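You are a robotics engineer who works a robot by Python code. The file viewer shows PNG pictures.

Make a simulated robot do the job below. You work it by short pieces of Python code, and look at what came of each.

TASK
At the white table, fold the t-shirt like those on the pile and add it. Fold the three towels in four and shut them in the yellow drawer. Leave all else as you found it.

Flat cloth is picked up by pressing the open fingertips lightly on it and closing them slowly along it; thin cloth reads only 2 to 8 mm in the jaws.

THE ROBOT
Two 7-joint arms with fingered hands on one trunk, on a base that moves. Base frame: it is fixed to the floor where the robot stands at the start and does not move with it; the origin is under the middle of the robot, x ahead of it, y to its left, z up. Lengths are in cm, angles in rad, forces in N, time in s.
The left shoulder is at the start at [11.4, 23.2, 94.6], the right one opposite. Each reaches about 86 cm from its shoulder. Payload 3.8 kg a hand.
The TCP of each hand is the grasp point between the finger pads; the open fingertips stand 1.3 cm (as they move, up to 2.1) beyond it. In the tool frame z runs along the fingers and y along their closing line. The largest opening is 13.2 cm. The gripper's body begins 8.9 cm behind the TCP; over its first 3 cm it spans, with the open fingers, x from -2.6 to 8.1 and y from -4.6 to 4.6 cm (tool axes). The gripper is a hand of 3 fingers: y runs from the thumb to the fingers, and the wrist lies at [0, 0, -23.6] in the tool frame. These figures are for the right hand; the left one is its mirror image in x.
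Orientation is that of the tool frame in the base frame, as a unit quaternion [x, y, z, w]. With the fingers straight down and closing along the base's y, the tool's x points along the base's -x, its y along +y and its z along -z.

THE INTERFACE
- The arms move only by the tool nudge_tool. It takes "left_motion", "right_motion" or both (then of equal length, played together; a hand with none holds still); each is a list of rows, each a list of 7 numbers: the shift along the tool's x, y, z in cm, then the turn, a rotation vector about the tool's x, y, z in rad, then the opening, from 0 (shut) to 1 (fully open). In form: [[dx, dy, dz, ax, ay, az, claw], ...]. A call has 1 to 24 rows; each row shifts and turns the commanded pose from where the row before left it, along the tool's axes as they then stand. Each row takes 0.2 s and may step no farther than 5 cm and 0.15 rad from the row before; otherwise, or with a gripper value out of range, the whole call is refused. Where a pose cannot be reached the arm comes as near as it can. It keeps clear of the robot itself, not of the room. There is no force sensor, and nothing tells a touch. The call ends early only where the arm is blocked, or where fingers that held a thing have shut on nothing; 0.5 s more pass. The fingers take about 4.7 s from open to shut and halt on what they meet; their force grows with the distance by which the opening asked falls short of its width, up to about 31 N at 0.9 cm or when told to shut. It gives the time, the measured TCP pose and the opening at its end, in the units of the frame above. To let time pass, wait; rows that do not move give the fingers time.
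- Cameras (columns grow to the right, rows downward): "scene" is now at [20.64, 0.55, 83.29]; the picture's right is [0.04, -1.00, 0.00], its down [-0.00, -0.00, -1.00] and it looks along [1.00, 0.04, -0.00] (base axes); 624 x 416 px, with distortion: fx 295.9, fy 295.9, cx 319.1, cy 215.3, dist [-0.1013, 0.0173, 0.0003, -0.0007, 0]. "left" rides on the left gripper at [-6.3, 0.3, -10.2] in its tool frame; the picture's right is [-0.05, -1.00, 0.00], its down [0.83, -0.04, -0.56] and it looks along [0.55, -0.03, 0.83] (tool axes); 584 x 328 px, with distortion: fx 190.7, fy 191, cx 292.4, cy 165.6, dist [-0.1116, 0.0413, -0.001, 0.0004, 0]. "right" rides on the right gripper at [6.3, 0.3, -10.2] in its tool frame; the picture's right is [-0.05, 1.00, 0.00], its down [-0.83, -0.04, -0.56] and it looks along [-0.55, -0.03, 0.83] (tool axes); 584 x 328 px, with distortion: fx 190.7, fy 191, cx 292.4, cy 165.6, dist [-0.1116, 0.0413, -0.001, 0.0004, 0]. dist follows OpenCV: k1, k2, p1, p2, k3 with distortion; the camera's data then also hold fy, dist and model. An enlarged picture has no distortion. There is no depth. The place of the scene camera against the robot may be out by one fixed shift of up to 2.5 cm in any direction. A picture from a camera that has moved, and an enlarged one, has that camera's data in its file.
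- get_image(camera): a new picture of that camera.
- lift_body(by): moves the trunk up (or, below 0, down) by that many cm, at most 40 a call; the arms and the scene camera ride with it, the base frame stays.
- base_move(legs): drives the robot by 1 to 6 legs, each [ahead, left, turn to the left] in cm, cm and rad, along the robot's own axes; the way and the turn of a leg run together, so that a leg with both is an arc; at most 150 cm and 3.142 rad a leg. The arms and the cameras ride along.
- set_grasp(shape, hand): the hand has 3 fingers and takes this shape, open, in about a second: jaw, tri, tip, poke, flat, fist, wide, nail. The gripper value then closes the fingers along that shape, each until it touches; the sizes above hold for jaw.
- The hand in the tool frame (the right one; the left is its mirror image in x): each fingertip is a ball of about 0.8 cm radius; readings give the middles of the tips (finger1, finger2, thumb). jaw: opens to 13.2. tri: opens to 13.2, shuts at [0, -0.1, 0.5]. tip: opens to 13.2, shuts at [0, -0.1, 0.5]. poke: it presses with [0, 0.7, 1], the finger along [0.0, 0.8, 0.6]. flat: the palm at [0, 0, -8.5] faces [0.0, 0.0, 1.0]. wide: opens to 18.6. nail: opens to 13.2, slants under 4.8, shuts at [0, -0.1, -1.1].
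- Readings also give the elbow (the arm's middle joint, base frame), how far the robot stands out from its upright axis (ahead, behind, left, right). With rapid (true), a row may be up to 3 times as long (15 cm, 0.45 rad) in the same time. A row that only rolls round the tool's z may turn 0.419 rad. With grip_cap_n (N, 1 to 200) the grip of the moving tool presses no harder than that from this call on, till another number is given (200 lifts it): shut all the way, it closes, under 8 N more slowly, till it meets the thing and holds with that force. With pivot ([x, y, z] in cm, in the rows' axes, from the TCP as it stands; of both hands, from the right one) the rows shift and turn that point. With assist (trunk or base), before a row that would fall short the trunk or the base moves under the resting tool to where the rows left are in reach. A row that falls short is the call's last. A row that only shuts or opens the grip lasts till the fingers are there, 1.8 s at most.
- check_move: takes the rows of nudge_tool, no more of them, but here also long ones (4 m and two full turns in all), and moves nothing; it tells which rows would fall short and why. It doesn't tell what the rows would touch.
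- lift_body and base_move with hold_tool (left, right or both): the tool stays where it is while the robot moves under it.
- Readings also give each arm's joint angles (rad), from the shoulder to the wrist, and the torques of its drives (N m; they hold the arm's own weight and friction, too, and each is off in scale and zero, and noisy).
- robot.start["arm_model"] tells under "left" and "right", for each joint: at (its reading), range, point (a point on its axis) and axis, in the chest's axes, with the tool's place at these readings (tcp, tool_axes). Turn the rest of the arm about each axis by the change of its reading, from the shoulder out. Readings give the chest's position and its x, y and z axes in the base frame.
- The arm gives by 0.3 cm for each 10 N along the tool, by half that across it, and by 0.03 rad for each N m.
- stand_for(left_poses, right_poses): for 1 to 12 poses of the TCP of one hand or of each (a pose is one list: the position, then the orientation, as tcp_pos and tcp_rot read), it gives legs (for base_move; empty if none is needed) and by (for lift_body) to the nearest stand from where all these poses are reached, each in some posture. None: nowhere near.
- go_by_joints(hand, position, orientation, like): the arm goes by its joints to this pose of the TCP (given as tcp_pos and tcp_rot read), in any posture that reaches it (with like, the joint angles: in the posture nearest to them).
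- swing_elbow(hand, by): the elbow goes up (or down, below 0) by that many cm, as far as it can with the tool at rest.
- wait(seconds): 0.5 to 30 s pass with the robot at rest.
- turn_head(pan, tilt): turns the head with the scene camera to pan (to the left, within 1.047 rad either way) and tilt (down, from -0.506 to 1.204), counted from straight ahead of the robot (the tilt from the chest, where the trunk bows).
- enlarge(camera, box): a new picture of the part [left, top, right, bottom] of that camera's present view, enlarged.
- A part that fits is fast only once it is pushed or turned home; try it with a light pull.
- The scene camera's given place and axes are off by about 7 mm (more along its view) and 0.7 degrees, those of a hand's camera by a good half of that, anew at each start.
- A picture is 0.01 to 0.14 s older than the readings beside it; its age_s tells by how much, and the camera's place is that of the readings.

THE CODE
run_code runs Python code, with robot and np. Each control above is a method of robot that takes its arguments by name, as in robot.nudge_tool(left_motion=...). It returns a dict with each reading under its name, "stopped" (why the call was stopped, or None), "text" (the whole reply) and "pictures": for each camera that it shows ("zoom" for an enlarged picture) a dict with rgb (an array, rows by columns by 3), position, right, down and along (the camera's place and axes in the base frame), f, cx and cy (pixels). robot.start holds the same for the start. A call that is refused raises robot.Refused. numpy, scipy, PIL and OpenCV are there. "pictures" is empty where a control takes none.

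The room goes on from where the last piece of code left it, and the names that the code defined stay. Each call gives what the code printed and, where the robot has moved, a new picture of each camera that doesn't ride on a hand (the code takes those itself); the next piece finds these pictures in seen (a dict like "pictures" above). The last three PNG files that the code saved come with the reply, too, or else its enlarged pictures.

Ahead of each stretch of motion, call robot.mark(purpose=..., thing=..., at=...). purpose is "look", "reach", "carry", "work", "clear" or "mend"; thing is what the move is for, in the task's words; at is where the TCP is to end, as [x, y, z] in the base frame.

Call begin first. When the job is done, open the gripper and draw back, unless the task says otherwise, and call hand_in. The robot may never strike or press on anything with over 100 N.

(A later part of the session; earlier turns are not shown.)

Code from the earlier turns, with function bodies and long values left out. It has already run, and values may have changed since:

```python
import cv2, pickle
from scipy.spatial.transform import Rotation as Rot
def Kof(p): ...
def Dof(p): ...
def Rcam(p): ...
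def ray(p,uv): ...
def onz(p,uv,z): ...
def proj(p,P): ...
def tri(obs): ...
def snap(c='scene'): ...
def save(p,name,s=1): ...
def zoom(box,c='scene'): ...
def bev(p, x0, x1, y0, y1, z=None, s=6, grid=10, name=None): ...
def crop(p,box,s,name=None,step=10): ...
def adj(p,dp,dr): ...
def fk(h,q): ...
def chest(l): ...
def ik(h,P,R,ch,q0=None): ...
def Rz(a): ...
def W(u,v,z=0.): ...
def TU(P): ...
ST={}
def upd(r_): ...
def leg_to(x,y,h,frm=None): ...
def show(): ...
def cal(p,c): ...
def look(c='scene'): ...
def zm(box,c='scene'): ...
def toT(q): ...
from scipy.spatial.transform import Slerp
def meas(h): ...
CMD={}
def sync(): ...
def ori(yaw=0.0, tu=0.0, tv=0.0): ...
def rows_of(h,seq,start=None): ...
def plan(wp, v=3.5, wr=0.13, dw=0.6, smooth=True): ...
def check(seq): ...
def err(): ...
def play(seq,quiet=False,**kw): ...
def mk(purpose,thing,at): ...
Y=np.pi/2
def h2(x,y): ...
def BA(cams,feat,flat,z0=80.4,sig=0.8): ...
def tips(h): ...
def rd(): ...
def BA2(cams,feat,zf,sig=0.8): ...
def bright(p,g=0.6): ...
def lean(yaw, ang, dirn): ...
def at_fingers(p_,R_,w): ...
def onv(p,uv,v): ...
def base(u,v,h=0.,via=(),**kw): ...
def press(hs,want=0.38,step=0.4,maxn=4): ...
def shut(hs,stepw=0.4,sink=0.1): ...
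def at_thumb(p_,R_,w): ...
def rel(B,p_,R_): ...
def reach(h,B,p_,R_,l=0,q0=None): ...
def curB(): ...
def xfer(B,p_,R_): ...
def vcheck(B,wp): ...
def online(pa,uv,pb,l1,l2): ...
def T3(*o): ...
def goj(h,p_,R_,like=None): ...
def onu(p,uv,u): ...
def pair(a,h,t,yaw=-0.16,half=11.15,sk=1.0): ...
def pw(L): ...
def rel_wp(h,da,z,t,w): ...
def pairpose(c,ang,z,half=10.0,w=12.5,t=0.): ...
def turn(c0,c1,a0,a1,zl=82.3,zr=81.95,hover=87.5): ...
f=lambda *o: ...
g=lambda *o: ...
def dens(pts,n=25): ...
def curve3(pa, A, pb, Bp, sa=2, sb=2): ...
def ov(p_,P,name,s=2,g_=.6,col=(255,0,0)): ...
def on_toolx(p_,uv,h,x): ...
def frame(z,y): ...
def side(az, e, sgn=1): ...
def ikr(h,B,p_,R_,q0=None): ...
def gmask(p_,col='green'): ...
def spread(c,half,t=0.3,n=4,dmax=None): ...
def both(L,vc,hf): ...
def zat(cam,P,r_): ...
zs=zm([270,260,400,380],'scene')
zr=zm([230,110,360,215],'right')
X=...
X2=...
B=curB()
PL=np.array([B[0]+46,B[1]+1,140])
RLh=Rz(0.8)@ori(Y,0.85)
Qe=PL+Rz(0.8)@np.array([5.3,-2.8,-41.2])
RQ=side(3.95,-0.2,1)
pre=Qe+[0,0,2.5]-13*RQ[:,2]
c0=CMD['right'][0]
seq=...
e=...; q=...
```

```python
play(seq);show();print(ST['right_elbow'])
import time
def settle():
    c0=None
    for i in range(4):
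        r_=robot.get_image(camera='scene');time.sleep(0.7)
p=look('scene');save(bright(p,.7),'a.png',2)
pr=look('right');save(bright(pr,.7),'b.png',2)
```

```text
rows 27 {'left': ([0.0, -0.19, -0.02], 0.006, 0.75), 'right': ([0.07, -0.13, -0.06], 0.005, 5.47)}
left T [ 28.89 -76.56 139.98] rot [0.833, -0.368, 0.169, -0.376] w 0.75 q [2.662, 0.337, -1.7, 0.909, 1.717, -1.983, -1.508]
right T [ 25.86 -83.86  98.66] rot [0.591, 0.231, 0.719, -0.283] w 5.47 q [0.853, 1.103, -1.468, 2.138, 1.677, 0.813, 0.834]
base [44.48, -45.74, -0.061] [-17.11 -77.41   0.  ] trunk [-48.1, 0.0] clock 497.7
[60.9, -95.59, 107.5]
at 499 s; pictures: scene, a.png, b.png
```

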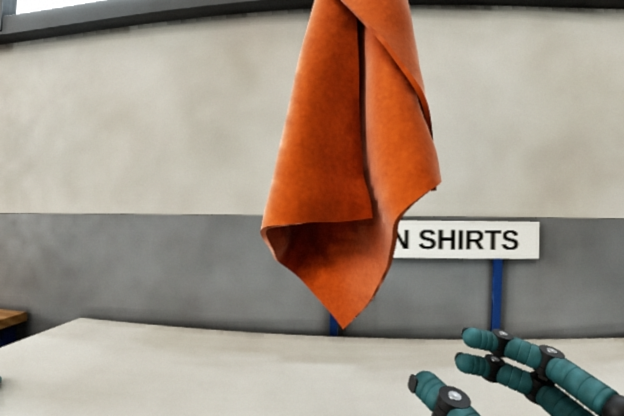

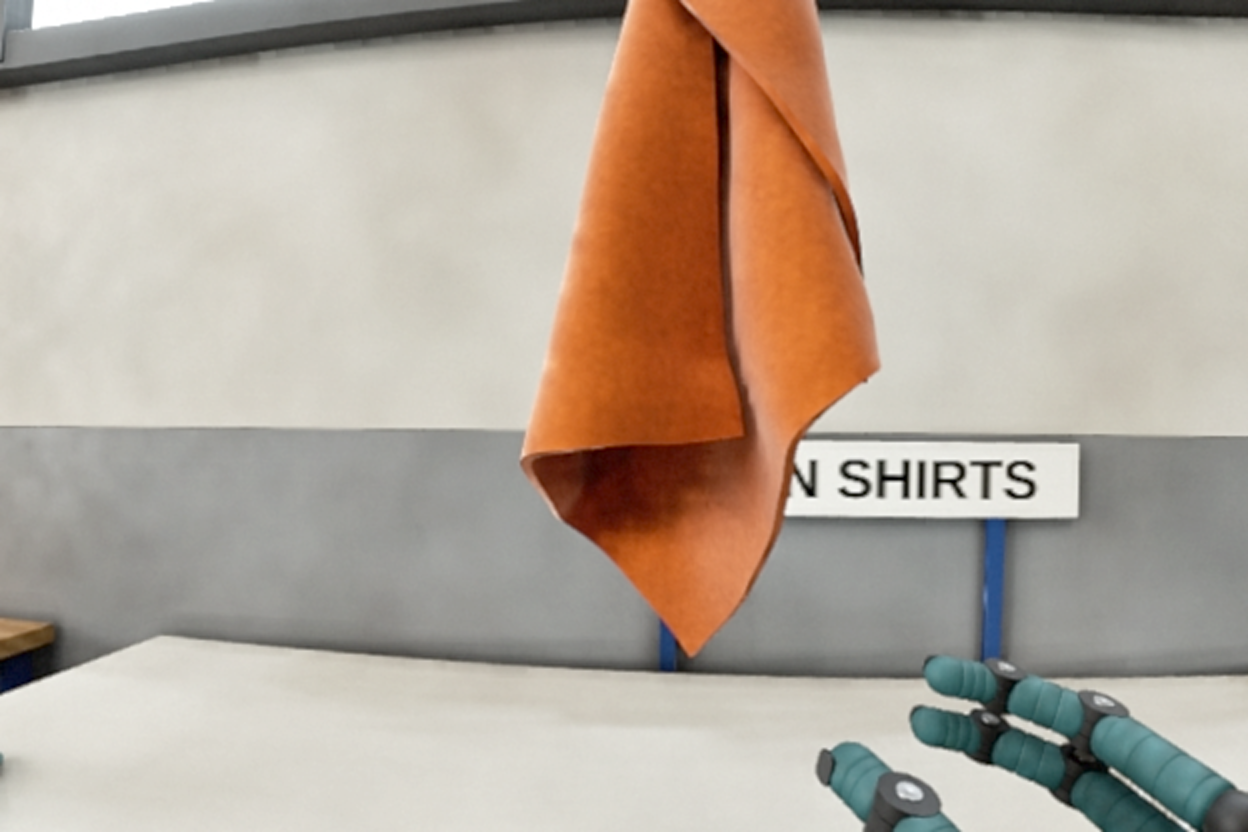

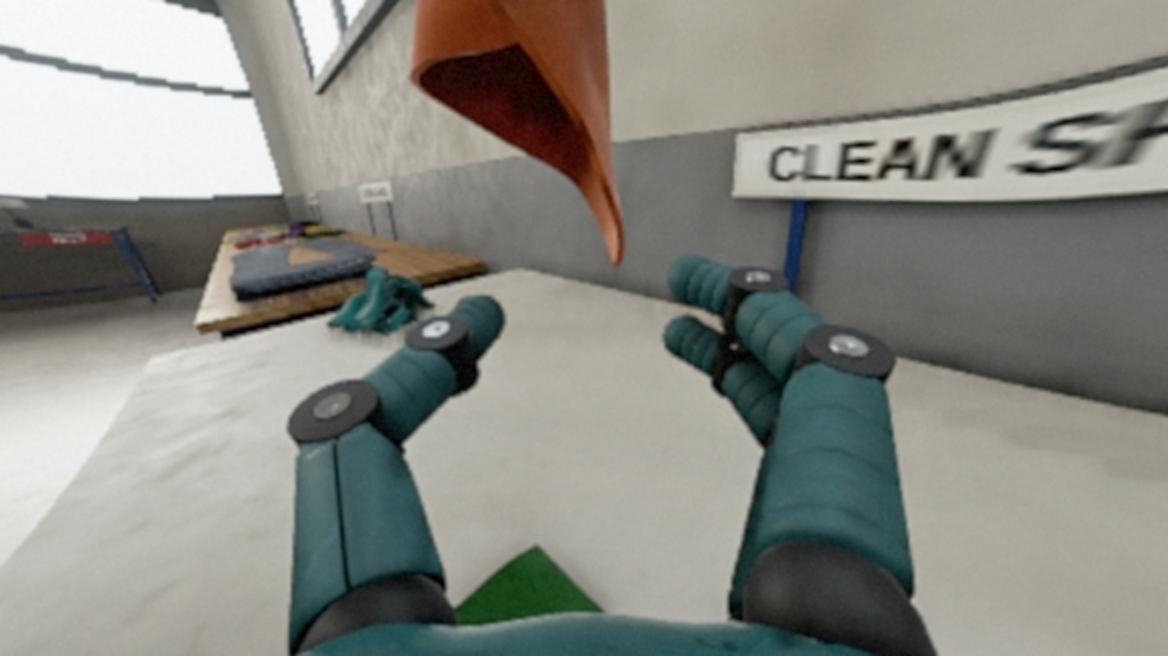

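```python
def lowest(z_,col):
    m=gmask(z_,col).astype(np.uint8);n,lab,st,_=cv2.connectedComponentsWithStats(m);k=1+st[1:,4].argmax();ys,xs=np.nonzero(lab==k);j=ys.max();return (xs[ys==j].mean(),j)
for i in range(3):
    zs=zm([290,230,430,350],'scene');zr=zm([250,50,370,150],'right')
    a,b=lowest(zs,'orange'),lowest(zr,'orange');print(a,b,f((zs,a),(zr,b)));time.sleep(.6)
save(bright(zs,.7),'a.png',2);save(bright(zr,.6),'b.png',2)
```

```text
(np.float64(251.5), np.int64(334)) (np.float64(285.0), np.int64(275)) ([36.7, -75.4, 97.4], [0.51, 0.51])
(np.float64(251.0), np.int64(334)) (np.float64(284.5), np.int64(275)) ([36.7, -75.3, 97.4], [0.51, 0.51])
(np.float64(251.5), np.int64(334)) (np.float64(285.0), np.int64(275)) ([36.7, -75.4, 97.4], [0.51, 0.51])
at 499 s; pictures: a.png, b.png
```

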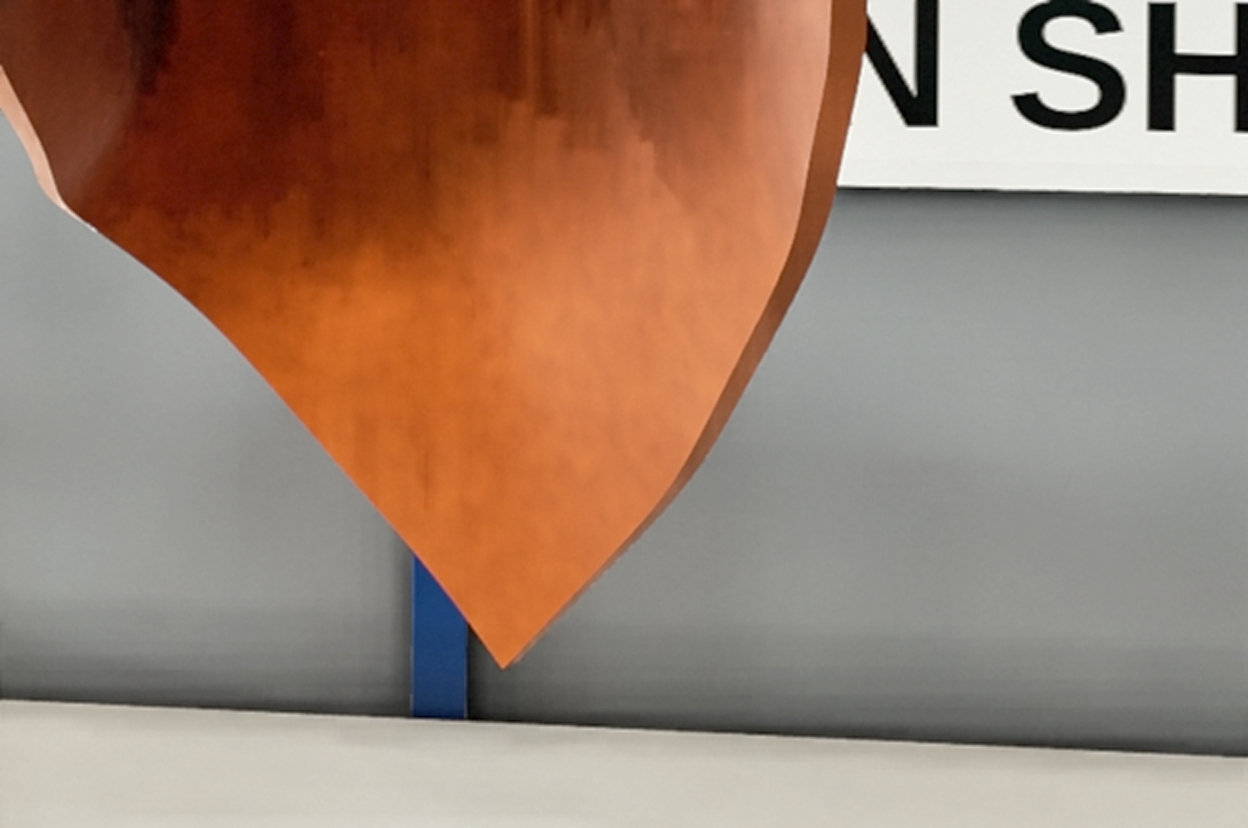

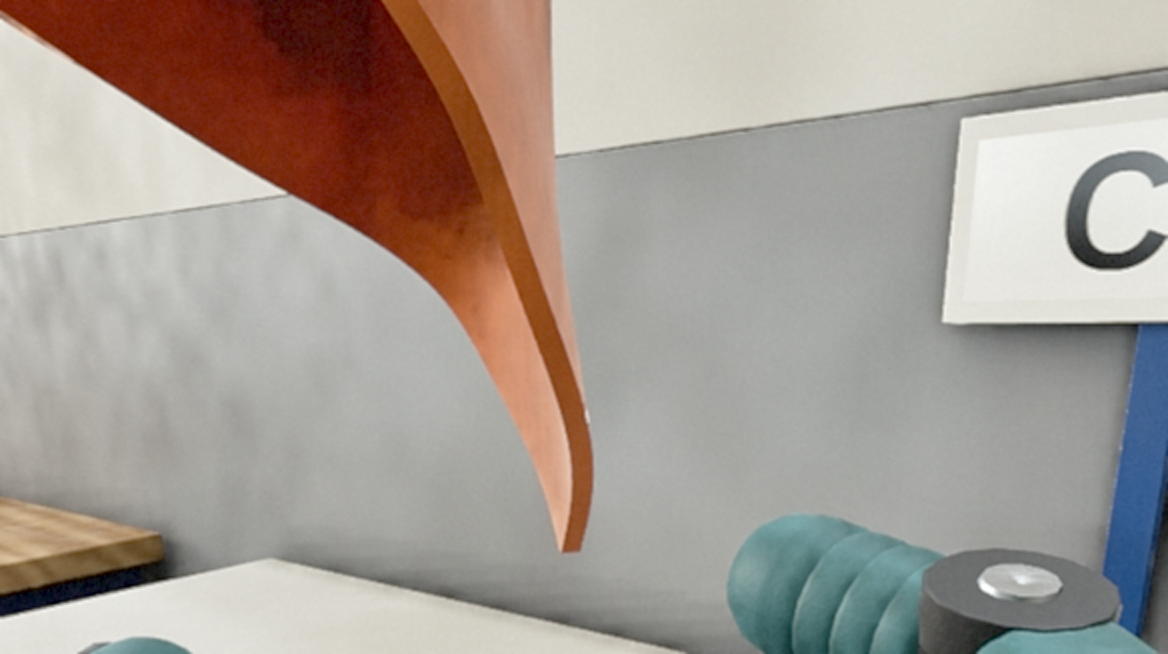

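```python
def near_on_ray(z_,uv,P):
    d=ray(z_,uv)[0];o=np.array(z_['position']);return o+d*((np.array(P)-o)@d)
Q=near_on_ray(zr,b,[36.7,-75.4,97.4]);print(Q)
sync()
G=Q+[0,0,3.8]-0.5*RQ[:,2]
mk('reach','orange towel',G)
seq=plan({'right':[(G-5*RQ[:,2],RQ,5.0),(G,RQ,3.6),(G,RQ,0.0)]},v=[2.5,1.4,1],dw=0.55)
if 'every row' in check(seq):
    play(seq);play({'right':[(CMD['right'][0],RQ,0.)]});rd()
    zr=zm([200,70,400,230],'right');save(bright(zr,.6),'b.png',2)
    zs=zm([260,200,500,380],'scene');save(bright(zs,.7),'a.png',2)
```

```text
[ 36.5  -75.33  96.97]
check: every row is in reach
right fingertips at the last pose, as now bent (base frame): [[100.3, -49.6, 102.0], [100.7, -49.2, 99.7], [95.6, -44.3, 100.8]]
rows 14 {'left': ([0.04, 0.04, 0.04], 0.002, 0.75), 'right': ([-0.04, -0.04, 0.1], 0.002, 0.53)}
rows 1 {'left': ([0.04, 0.04, 0.04], 0.002, 0.75), 'right': ([-0.04, -0.05, 0.1], 0.002, 0.51)}
  left dz 0.04 w 0.75 tips [ 0.61  0.3   0.81  0.23 -0.47  0.05] tq [11.91, 8.96, 2.4, -4.08, -0.85, 0.04, -0.02]
  right dz 0.1 w 0.51 tips [ 0.62  0.3   0.75  0.35 -0.51  0.07] tq [14.01, 5.23, 6.06, 2.51, -0.3, 0.58, 0.0]
at 504 s; pictures: scene, b.png, a.png
```

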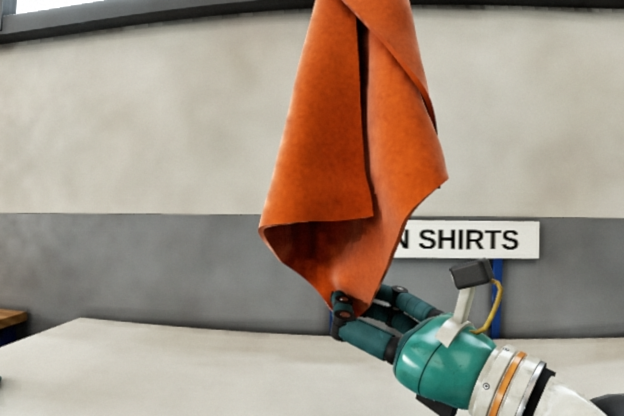

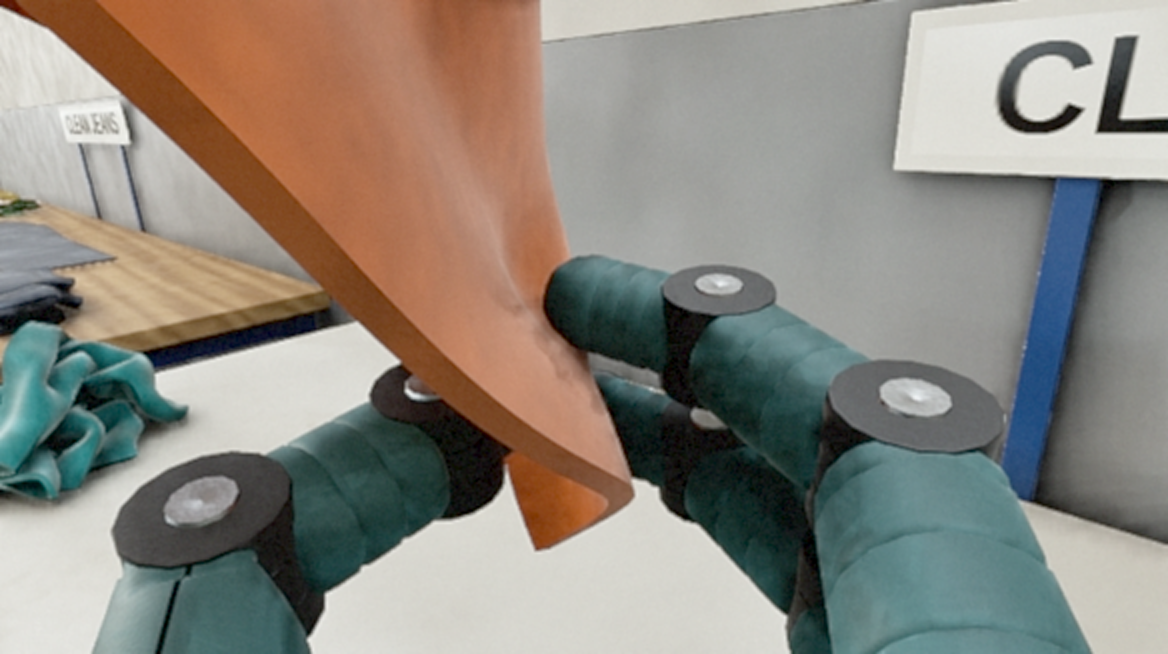

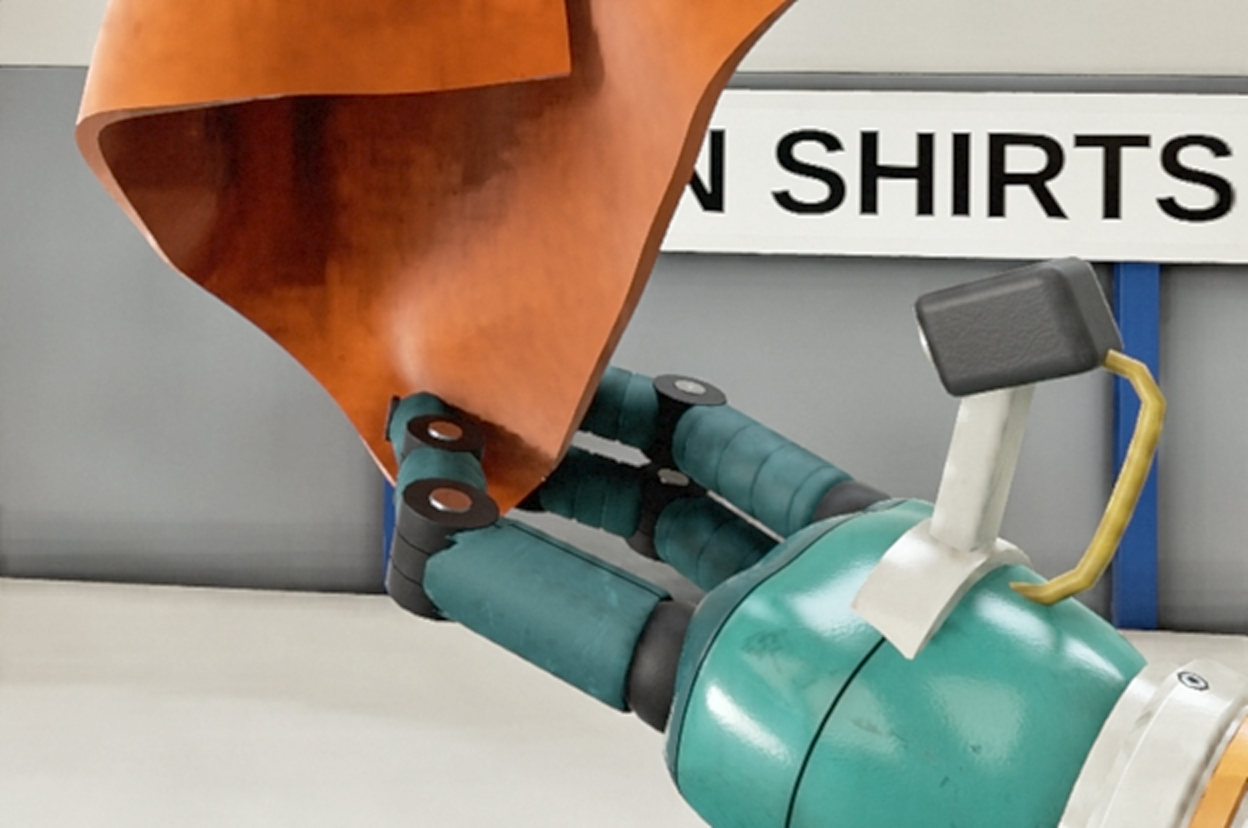

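```python
sync();B=curB();b3=np.array([B[0],B[1],0])
mk('work','orange towel',b3+[47,-4,136])
RR1=ori(-Y,0.75)
S_=Slerp([0,1],Rot.from_matrix([CMD['right'][1],RR1]))
RLa=Rz(0.5)@ori(Y,0.5,-0.3);RLb=Rz(0.6)@ori(Y,0.3,-0.6)
wp={'right':[(b3+[52,-10,110],S_(.35).as_matrix(),0),(b3+[49,-14,123],S_(.7).as_matrix(),0),(b3+[47,-5,136],RR1,0),(b3+[47,-4,136],RR1,0),(b3+[47,-4,136],RR1,0)],
    'left':[(b3+[48,13,131],Rz(.6)@ori(Y,.8,-.1),0),(b3+[48,19,117],RLa,0),(b3+[48,13,103],RLb,0),(b3+[48,13,103],RLb,3.5),(b3+[45,22,106],Rz(1.3)@ori(Y,0.1,-.7),5.5)]}
seq=plan(wp,v=[2.6,2.6,2.4,1,2.5],wr=.14)
print(max(np.linalg.norm(a[0]-b_[0]) for a,b_ in zip(seq['left'][:-8],seq['right'][:-8])))
if 'every row' in check(seq):
    play(seq);show()
    p=look('scene');save(bright(p,.7),'a.png',2)
    pl=look('left');pr=look('right')
    save(np.vstack([bright(pl['rgb'],.7),bright(pr['rgb'],.7)]),'b.png',2)
```

```text
37.57601138739683
check: right hand would fall short: row 8, 9, 10, 11, 12, 13, 14, 15, 16, 17, 18, 19, 20, 21, 22, 23, 24 (row 8: joint 3, 5 at its end (1 is at the shoulder); short by 3.9 cm and 0.157 rad; the last pose is in reach with the trunk moved by -10.0 cm; with assist the robot looks for a place from which the rows are in reach)
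left fingertips at the last pose, as now bent (base frame): [[89.7, -26.6, 105.0], [91.4, -27.5, 106.5], [90.7, -25.9, 106.1]]
right fingertips at the last pose, as now bent (base frame): [[91.7, -51.3, 136.1], [91.6, -53.7, 136.2], [90.7, -52.5, 135.5]]
at 504 s; pictures: scene
```

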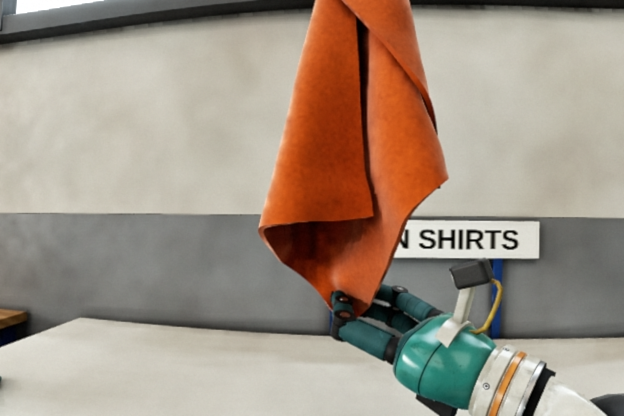

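```python
def fkT(h,q,B=None):
    B=curB() if B is None else B;cp,C=chest(-ST['trunk travel left (down, up)'][1]);x,R_,_=fk(h,q);return Rz(B[2])@(cp+C@x)+[B[0],B[1],0],Rz(B[2])@C@R_
def ikT(h,P_,R_,q0):
    P,Rr=rel(curB(),P_,R_);return ik(h,P,Rr,chest(-ST['trunk travel left (down, up)'][1]),q0)
def jpath(h,P1,R1,seed,n=6):
    q0=np.array(ST[h+'_joint angles']);q1,e=ikT(h,P1,R1,seed);print(h,'q1',q1.round(2),'e',round(e,2))
    p0,R0=fkT(h,q0);dp=CMD[h][0]-p0;dr=Rot.from_matrix(CMD[h][1]@R0.T).as_rotvec();out=[]
    for i in range(1,n+1):
        s=i/n;p_,R_=fkT(h,q0+(q1-q0)*s);out.append((p_+dp*(1-s),Rot.from_rotvec(dr*(1-s)).as_matrix()@R_))
    out[-1]=(np.array(P1,float),R1);return out
JR=jpath('right',b3+[47,-4,136],RR1,[2.2,0.8,-1.1,1.5,1.55,-1.8,1.1])
print([ (a-b3).round().tolist() for a,_ in JR])
Lp=[b3+[47,8,137],b3+[47,15,132],b3+[47,20,125],b3+[47,22,117],b3+[47,19,109],b3+[48,13,103]]
SLl=Slerp([0,1],Rot.from_matrix([CMD['left'][1],RLb]))
wp={'right':[(a,b_,0) for a,b_ in JR]+[(JR[-1][0],RR1,0)]*2,'left':[(a,SLl((i+1)/6).as_matrix(),0) for i,a in enumerate(Lp)]+[(Lp[-1],RLb,3.5),(b3+[45,22,106],Rz(1.3)@ori(Y,0.1,-.7),5.5)]}
print([round(float(np.linalg.norm(a[0]-b_[0])),1) for a,b_ in zip(wp['left'],wp['right'])])
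seq=plan(wp,v=[2.8]*6+[1,2.5],wr=.14);t=check(seq)
```

```text
right q1 [ 2.25  0.82 -1.08  1.61  1.49 -1.79  1.26] e 0.0
[[53.0, 8.0, 106.0], [52.0, 11.0, 109.0], [52.0, 11.0, 113.0], [52.0, 8.0, 119.0], [51.0, 2.0, 126.0], [47.0, -4.0, 136.0]]
[31.9, 23.5, 15.7, 15.2, 24.4, 37.1, 37.1, 39.7]
check: every row is in reach
left fingertips at the last pose, as now bent (base frame): [[89.7, -26.6, 105.0], [91.4, -27.5, 106.5], [90.7, -25.9, 106.1]]
right fingertips at the last pose, as now bent (base frame): [[91.7, -51.3, 136.1], [91.7, -53.7, 136.1], [90.7, -52.4, 135.5]]
at 504 s; pictures: scene
```

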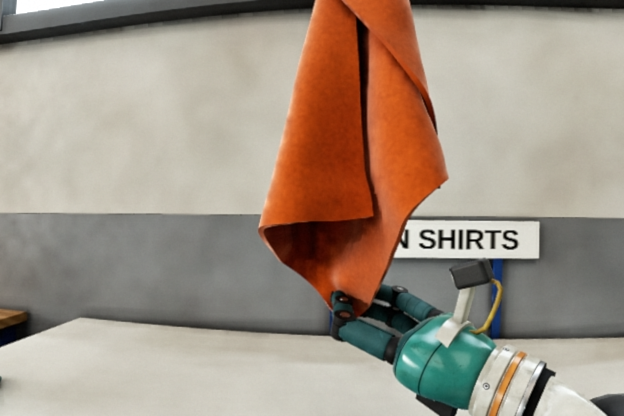

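```python
Lp=[b3+[47,18,136],b3+[47,32,131],b3+[47,39,123],b3+[47,38,115],b3+[47,28,108],b3+[48,13,103]]
wp={'right':[(a,b_,0) for a,b_ in JR]+[(JR[-1][0],RR1,0)]*2,'left':[(a,SLl((i+1)/6).as_matrix(),0) for i,a in enumerate(Lp)]+[(Lp[-1],RLb,3.5),(b3+[45,22,106],Rz(1.3)@ori(Y,0.1,-.7),5.5)]}
print([round(float(np.linalg.norm(a[0]-b_[0])),1) for a,b_ in zip(wp['left'],wp['right'])])
seq=plan(wp,v=[3.2]*6+[1,2.5],wr=.14)
if 'every row' in check(seq):
    play(seq);show()
    p=look('scene');save(bright(p,.7),'a.png',2)
    pl=look('left');pr=look('right')
    save(np.vstack([bright(pl['rgb'],.7),bright(pr['rgb'],.7)]),'b.png',2)
```

```text
[32.4, 30.5, 30.2, 30.9, 31.8, 37.1, 37.1, 39.7]
check: every row is in reach
left fingertips at the last pose, as now bent (base frame): [[89.7, -26.6, 105.0], [91.3, -27.5, 106.5], [90.7, -25.9, 106.1]]
right fingertips at the last pose, as now bent (base frame): [[91.7, -51.3, 136.1], [91.6, -53.7, 136.2], [90.7, -52.5, 135.5]]
rows 36 {'left': ([-0.19, 0.13, 0.06], 0.009, 5.43), 'right': ([-0.11, 0.06, -0.16], 0.005, 0.46)}
left T [ 27.7  -55.28 106.06] rot [0.927, -0.152, 0.343, 0.007] w 5.43 q [1.983, 1.508, -1.763, 2.424, 1.073, -1.04, -0.302]
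right T [ 29.78 -81.34 135.84] rot [0.677, 0.637, 0.253, 0.268] w 0.46 q [2.641, 0.906, -1.667, 1.635, 1.808, -1.401, 1.25]
base [44.48, -45.74, -0.061] [-17.11 -77.41   0.  ] trunk [-48.1, 0.0] clock 514.6
at 516 s; pictures: scene, a.png, b.png
```

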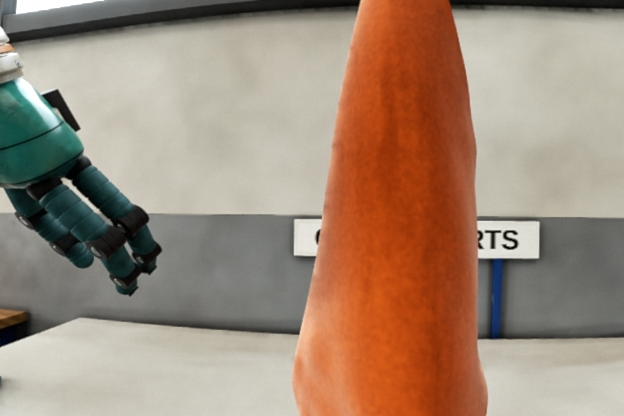

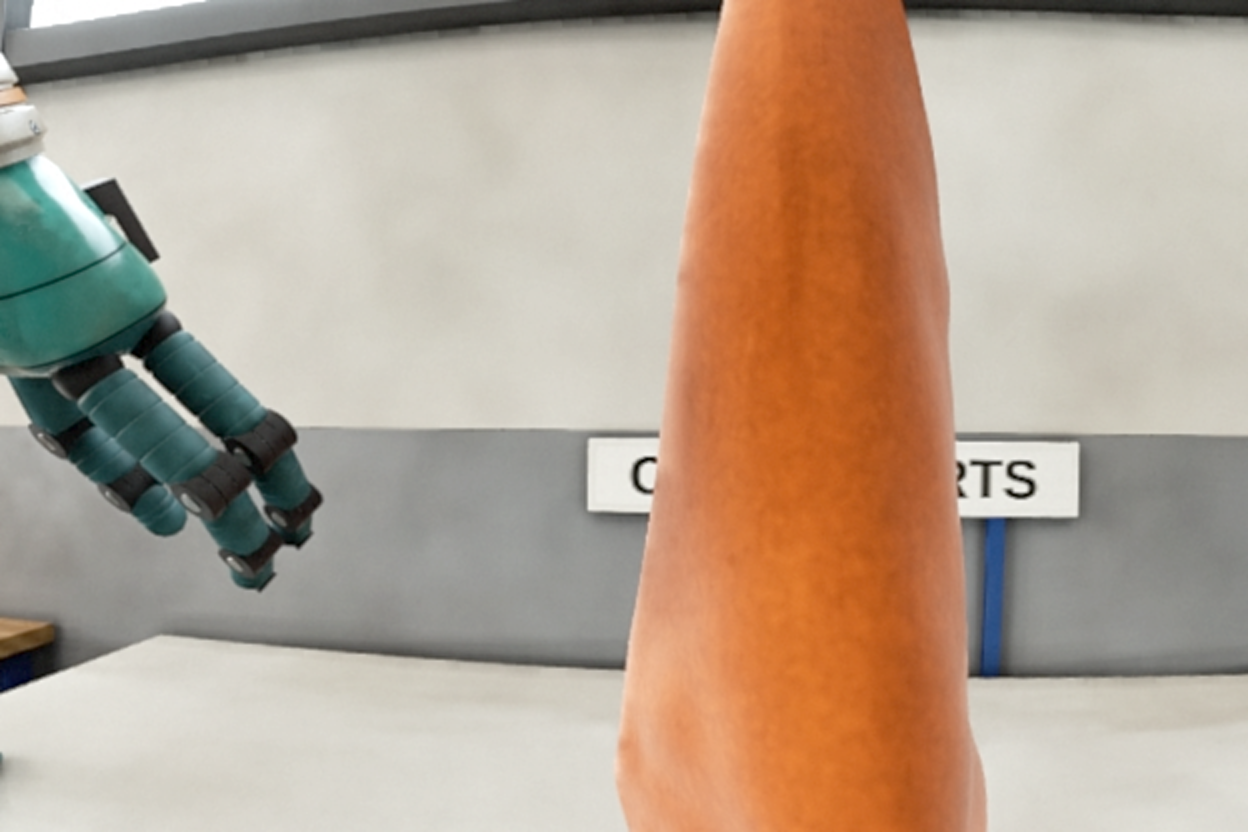

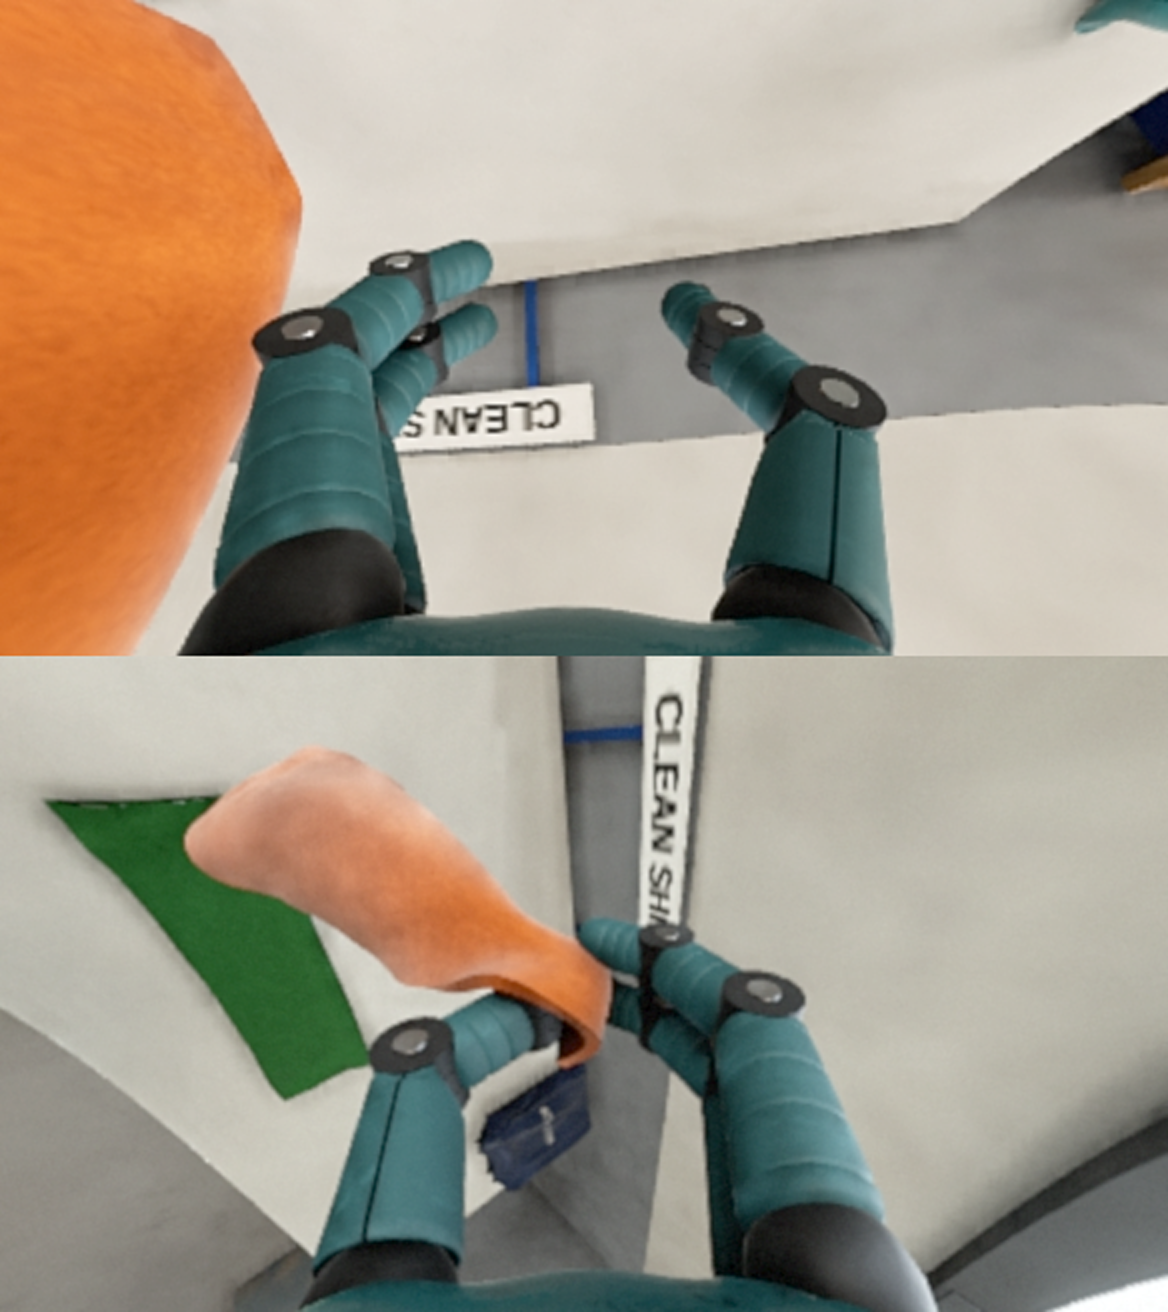

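```python
upd(robot.turn_head(pan=-0.1,tilt=0.2))
time.sleep(1.5)
p=look('scene');save(bright(p,.7),'a.png',2)
zr=zm([70,30,330,220],'right');save(bright(zr,.8),'b.png',2)
pl=look('left');save(bright(pl,.8),'c.png',2)
```

```text
at 521 s; pictures: scene, a.png, b.png, c.png
```

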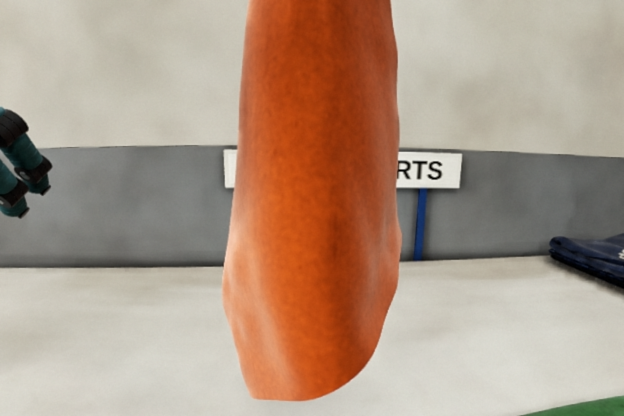

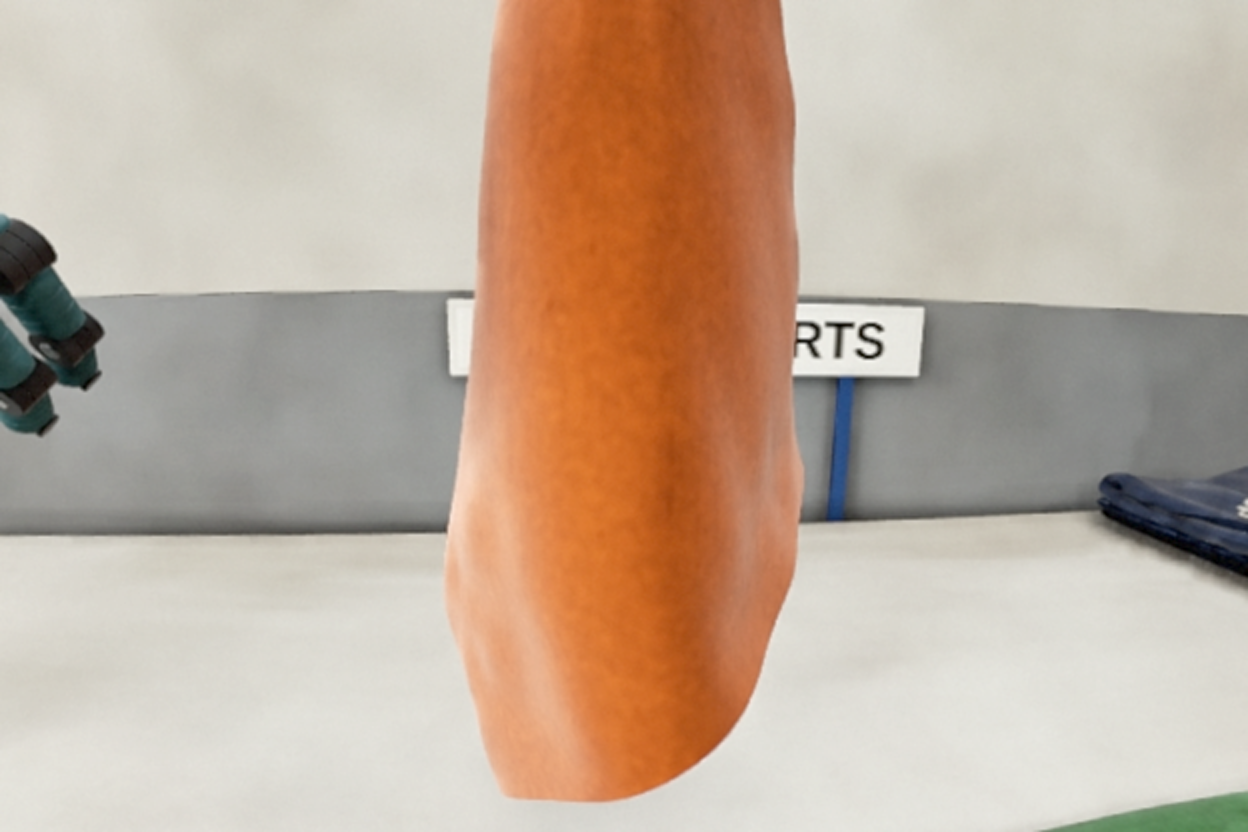

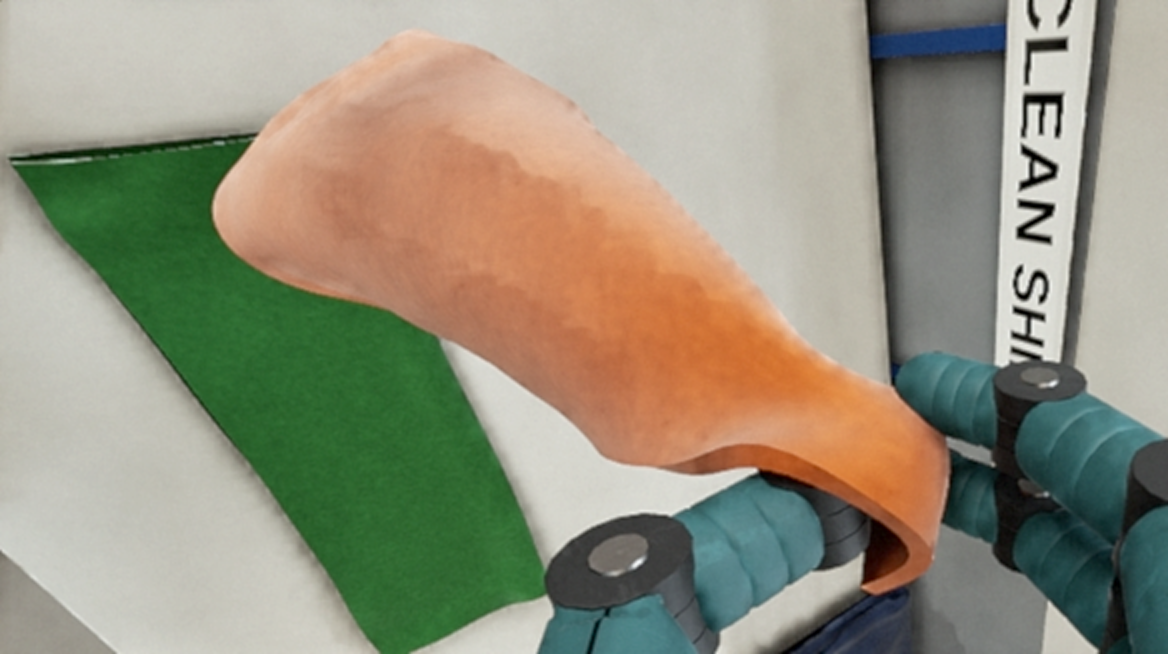

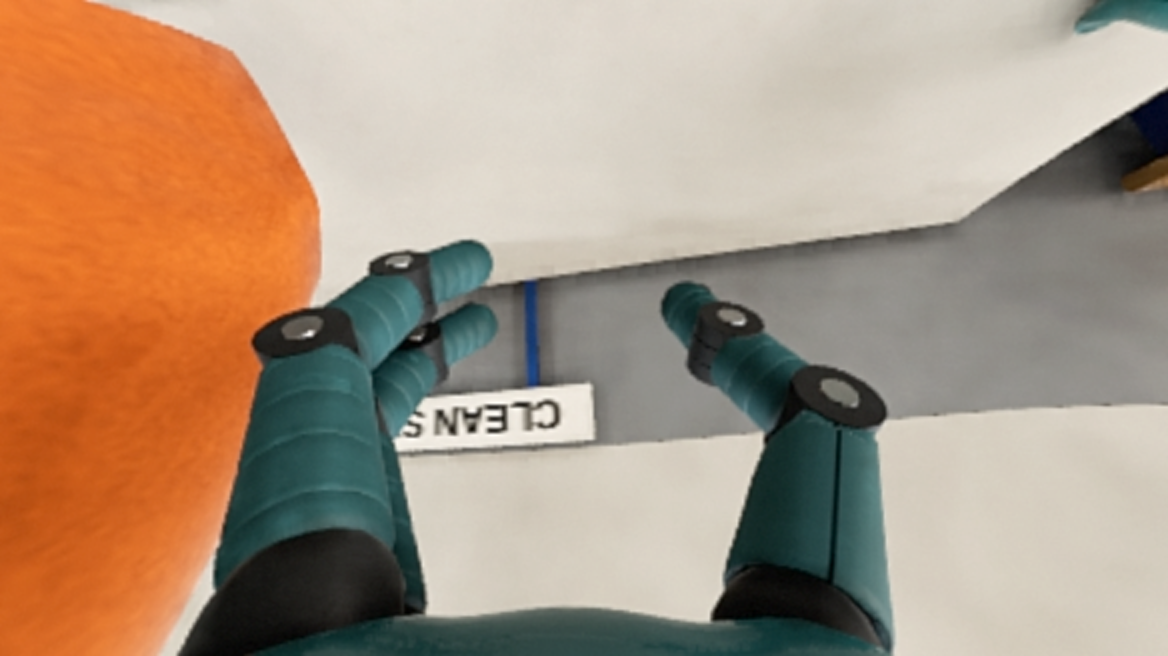

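```python
sync();B=curB();b3=np.array([B[0],B[1],0])
mk('reach','orange towel',b3+[48,6,101])
RR2=Rz(1.0)@RR1
RS=side(1.75,0.25,1)
seq=plan({'right':[(b3+[47,-5,137],RR2)],'left':[(b3+[45,19,104],RS,5.5)]},v=2,wr=.1)
if 'every row' in check(seq):
    play(seq);upd(robot.turn_head(pan=0.1,tilt=0.12));show();time.sleep(2)
    p=look('scene');save(bright(p,.7),'a.png',2)
    pl=look('left');pr=look('right')
    save(np.vstack([bright(pl['rgb'],.7),bright(pr['rgb'],.7)]),'b.png',2)
```

```text
check: every row is in reach
left fingertips at the last pose, as now bent (base frame): [[87.1, -30.0, 102.7], [87.1, -30.6, 105.0], [94.1, -29.4, 103.9]]
right fingertips at the last pose, as now bent (base frame): [[90.4, -52.3, 137.2], [92.4, -53.8, 137.2], [90.9, -53.8, 136.6]]
rows 14 {'left': ([-0.08, 0.03, 0.07], 0.006, 5.44), 'right': ([-0.01, -0.02, 0.04], 0.005, 0.46)}
left T [ 27.84 -58.4  104.05] rot [0.589, -0.526, 0.46, 0.406] w 5.44 q [0.646, 1.335, -0.606, 1.78, 2.679, -0.876, -3.025]
right T [ 29.92 -82.45 137.03] rot [0.289, 0.885, 0.346, 0.115] w 0.46 q [2.29, 1.147, -1.346, 1.513, 2.203, -1.244, 0.012]
base [44.48, -45.74, -0.061] [-17.11 -77.41   0.  ] trunk [-48.1, 0.0] clock 526.2
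at 527 s; pictures: scene, a.png, b.png
```

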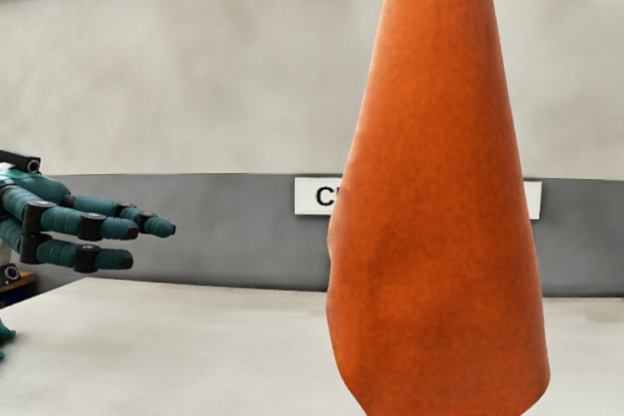

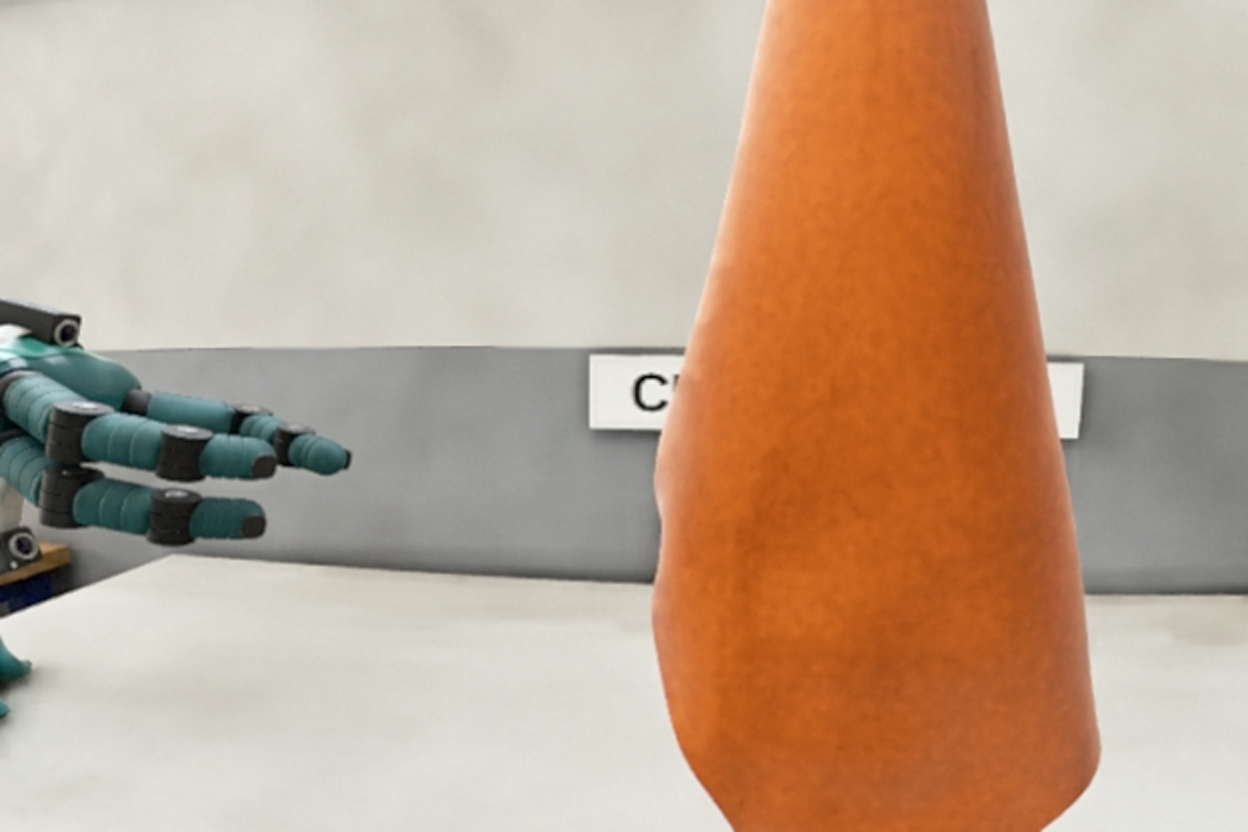

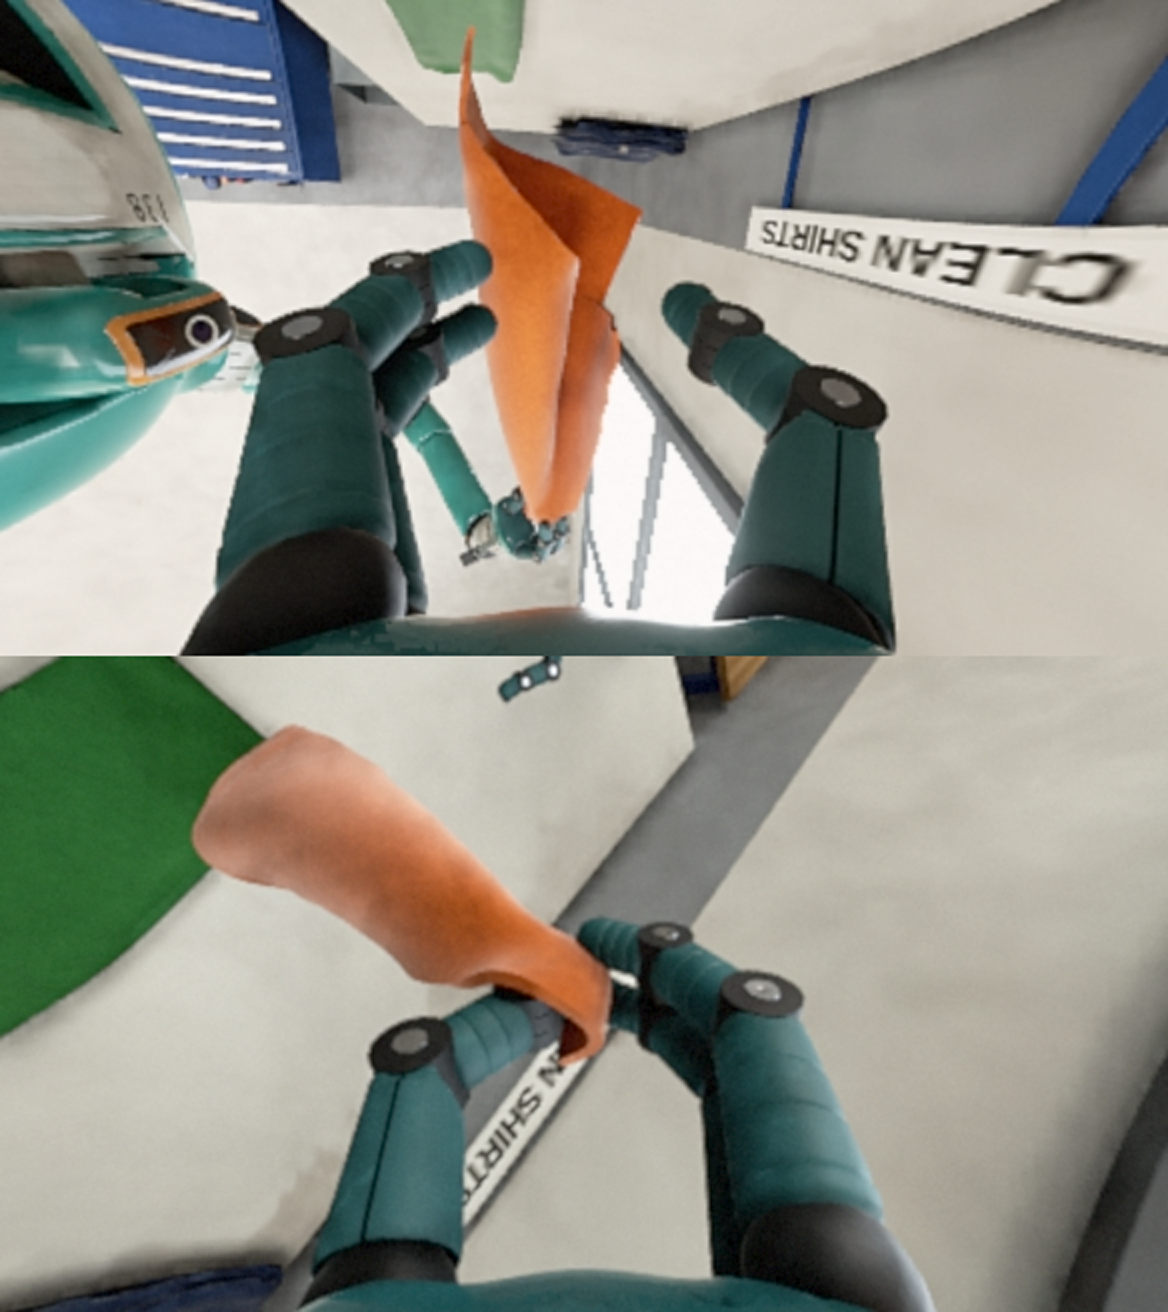

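```python
zl=zm([215,0,355,180],'left');save(bright(zl,.7),'a.png',2)
for vv in(-78,-81,-84,-87): print(vv,onv(pl,[h2(641,210),h2(560,165),h2(605,298)],vv).round(1).tolist(),np.linalg.norm(onv(pl,[h2(641,210)],vv)[0]-CMD['right'][0]).round(1))
print('F',g((pl,(471,28)),(p,(880,960))))
RR0=ori(-Y,0.75)
for x in(42,48,54):
  for y in(-15,0,15,28):
    amin=0;q=np.array([2.6,0.9,-1.67,1.63,1.8,-1.4,1.25])
    for a in np.arange(0,-2.6,-0.1):
        q,e=ik('right',np.array([x,y,135.]),Rz(a)@RR0,chest(0),q)
        if e<0.2 and q[6]<2.92 and q[5]>-1.94: amin=a
        else: break
    out=[]
    for e_ in(0.1,0.4):
        azm=0;q=np.array([0.85,1.1,-1.4,2.1,1.6,0.3,0.8])
        for az in np.arange(2.4,4.6,0.1):
            q,e=ik('left',np.array([x-7,y-5,102.]),side(az,e_,-1),chest(0),q)
            if e<0.3 and abs(q[6])<2.92 and abs(q[5])<1.94: azm=az
            elif azm: break
        out.append(round(float(azm),1))
    print(x,y,'a min',round(amin,1),'flap az',round(1.57+4.2+amin,1),'left az max',out)
```

```text
-78 [[36.3, -78.0, 101.4], [29.6, -78.0, 98.3], [33.7, -78.0, 108.8]] 36.5
-81 [[37.4, -81.0, 101.5], [30.0, -81.0, 98.1], [34.5, -81.0, 109.6]] 36.4
-84 [[38.4, -84.0, 101.5], [30.3, -84.0, 97.8], [35.3, -84.0, 110.4]] 36.5
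-87 [[39.4, -87.0, 101.6], [30.7, -87.0, 97.6], [36.0, -87.0, 111.2]] 36.9
F ([22.8, -82.8, 87.9], [0.15, 0.15])
42 -15 a min -1.0 flap az 4.8 left az max [2.9, 3.0]
42 0 a min -0.9 flap az 4.9 left az max [3.6, 3.4]
42 15 a min -0.5 flap az 5.3 left az max [4.1, 3.9]
42 28 a min 0 flap az 5.8 left az max [2.4, 0.0]
48 -15 a min -1.1 flap az 4.7 left az max [3.1, 0.0]
48 0 a min -0.9 flap az 4.9 left az max [3.0, 3.5]
48 15 a min -0.3 flap az 5.5 left az max [2.4, 3.9]
48 28 a min 0 flap az 5.8 left az max [2.6, 2.5]
54 -15 a min -1.1 flap az 4.7 left az max [3.4, 0.0]
54 0 a min -0.8 flap az 5.0 left az max [3.1, 3.5]
54 15 a min -0.1 flap az 5.7 left az max [3.3, 2.6]
54 28 a min 0 flap az 5.8 left az max [3.7, 2.9]
at 527 s; pictures: a.png
```

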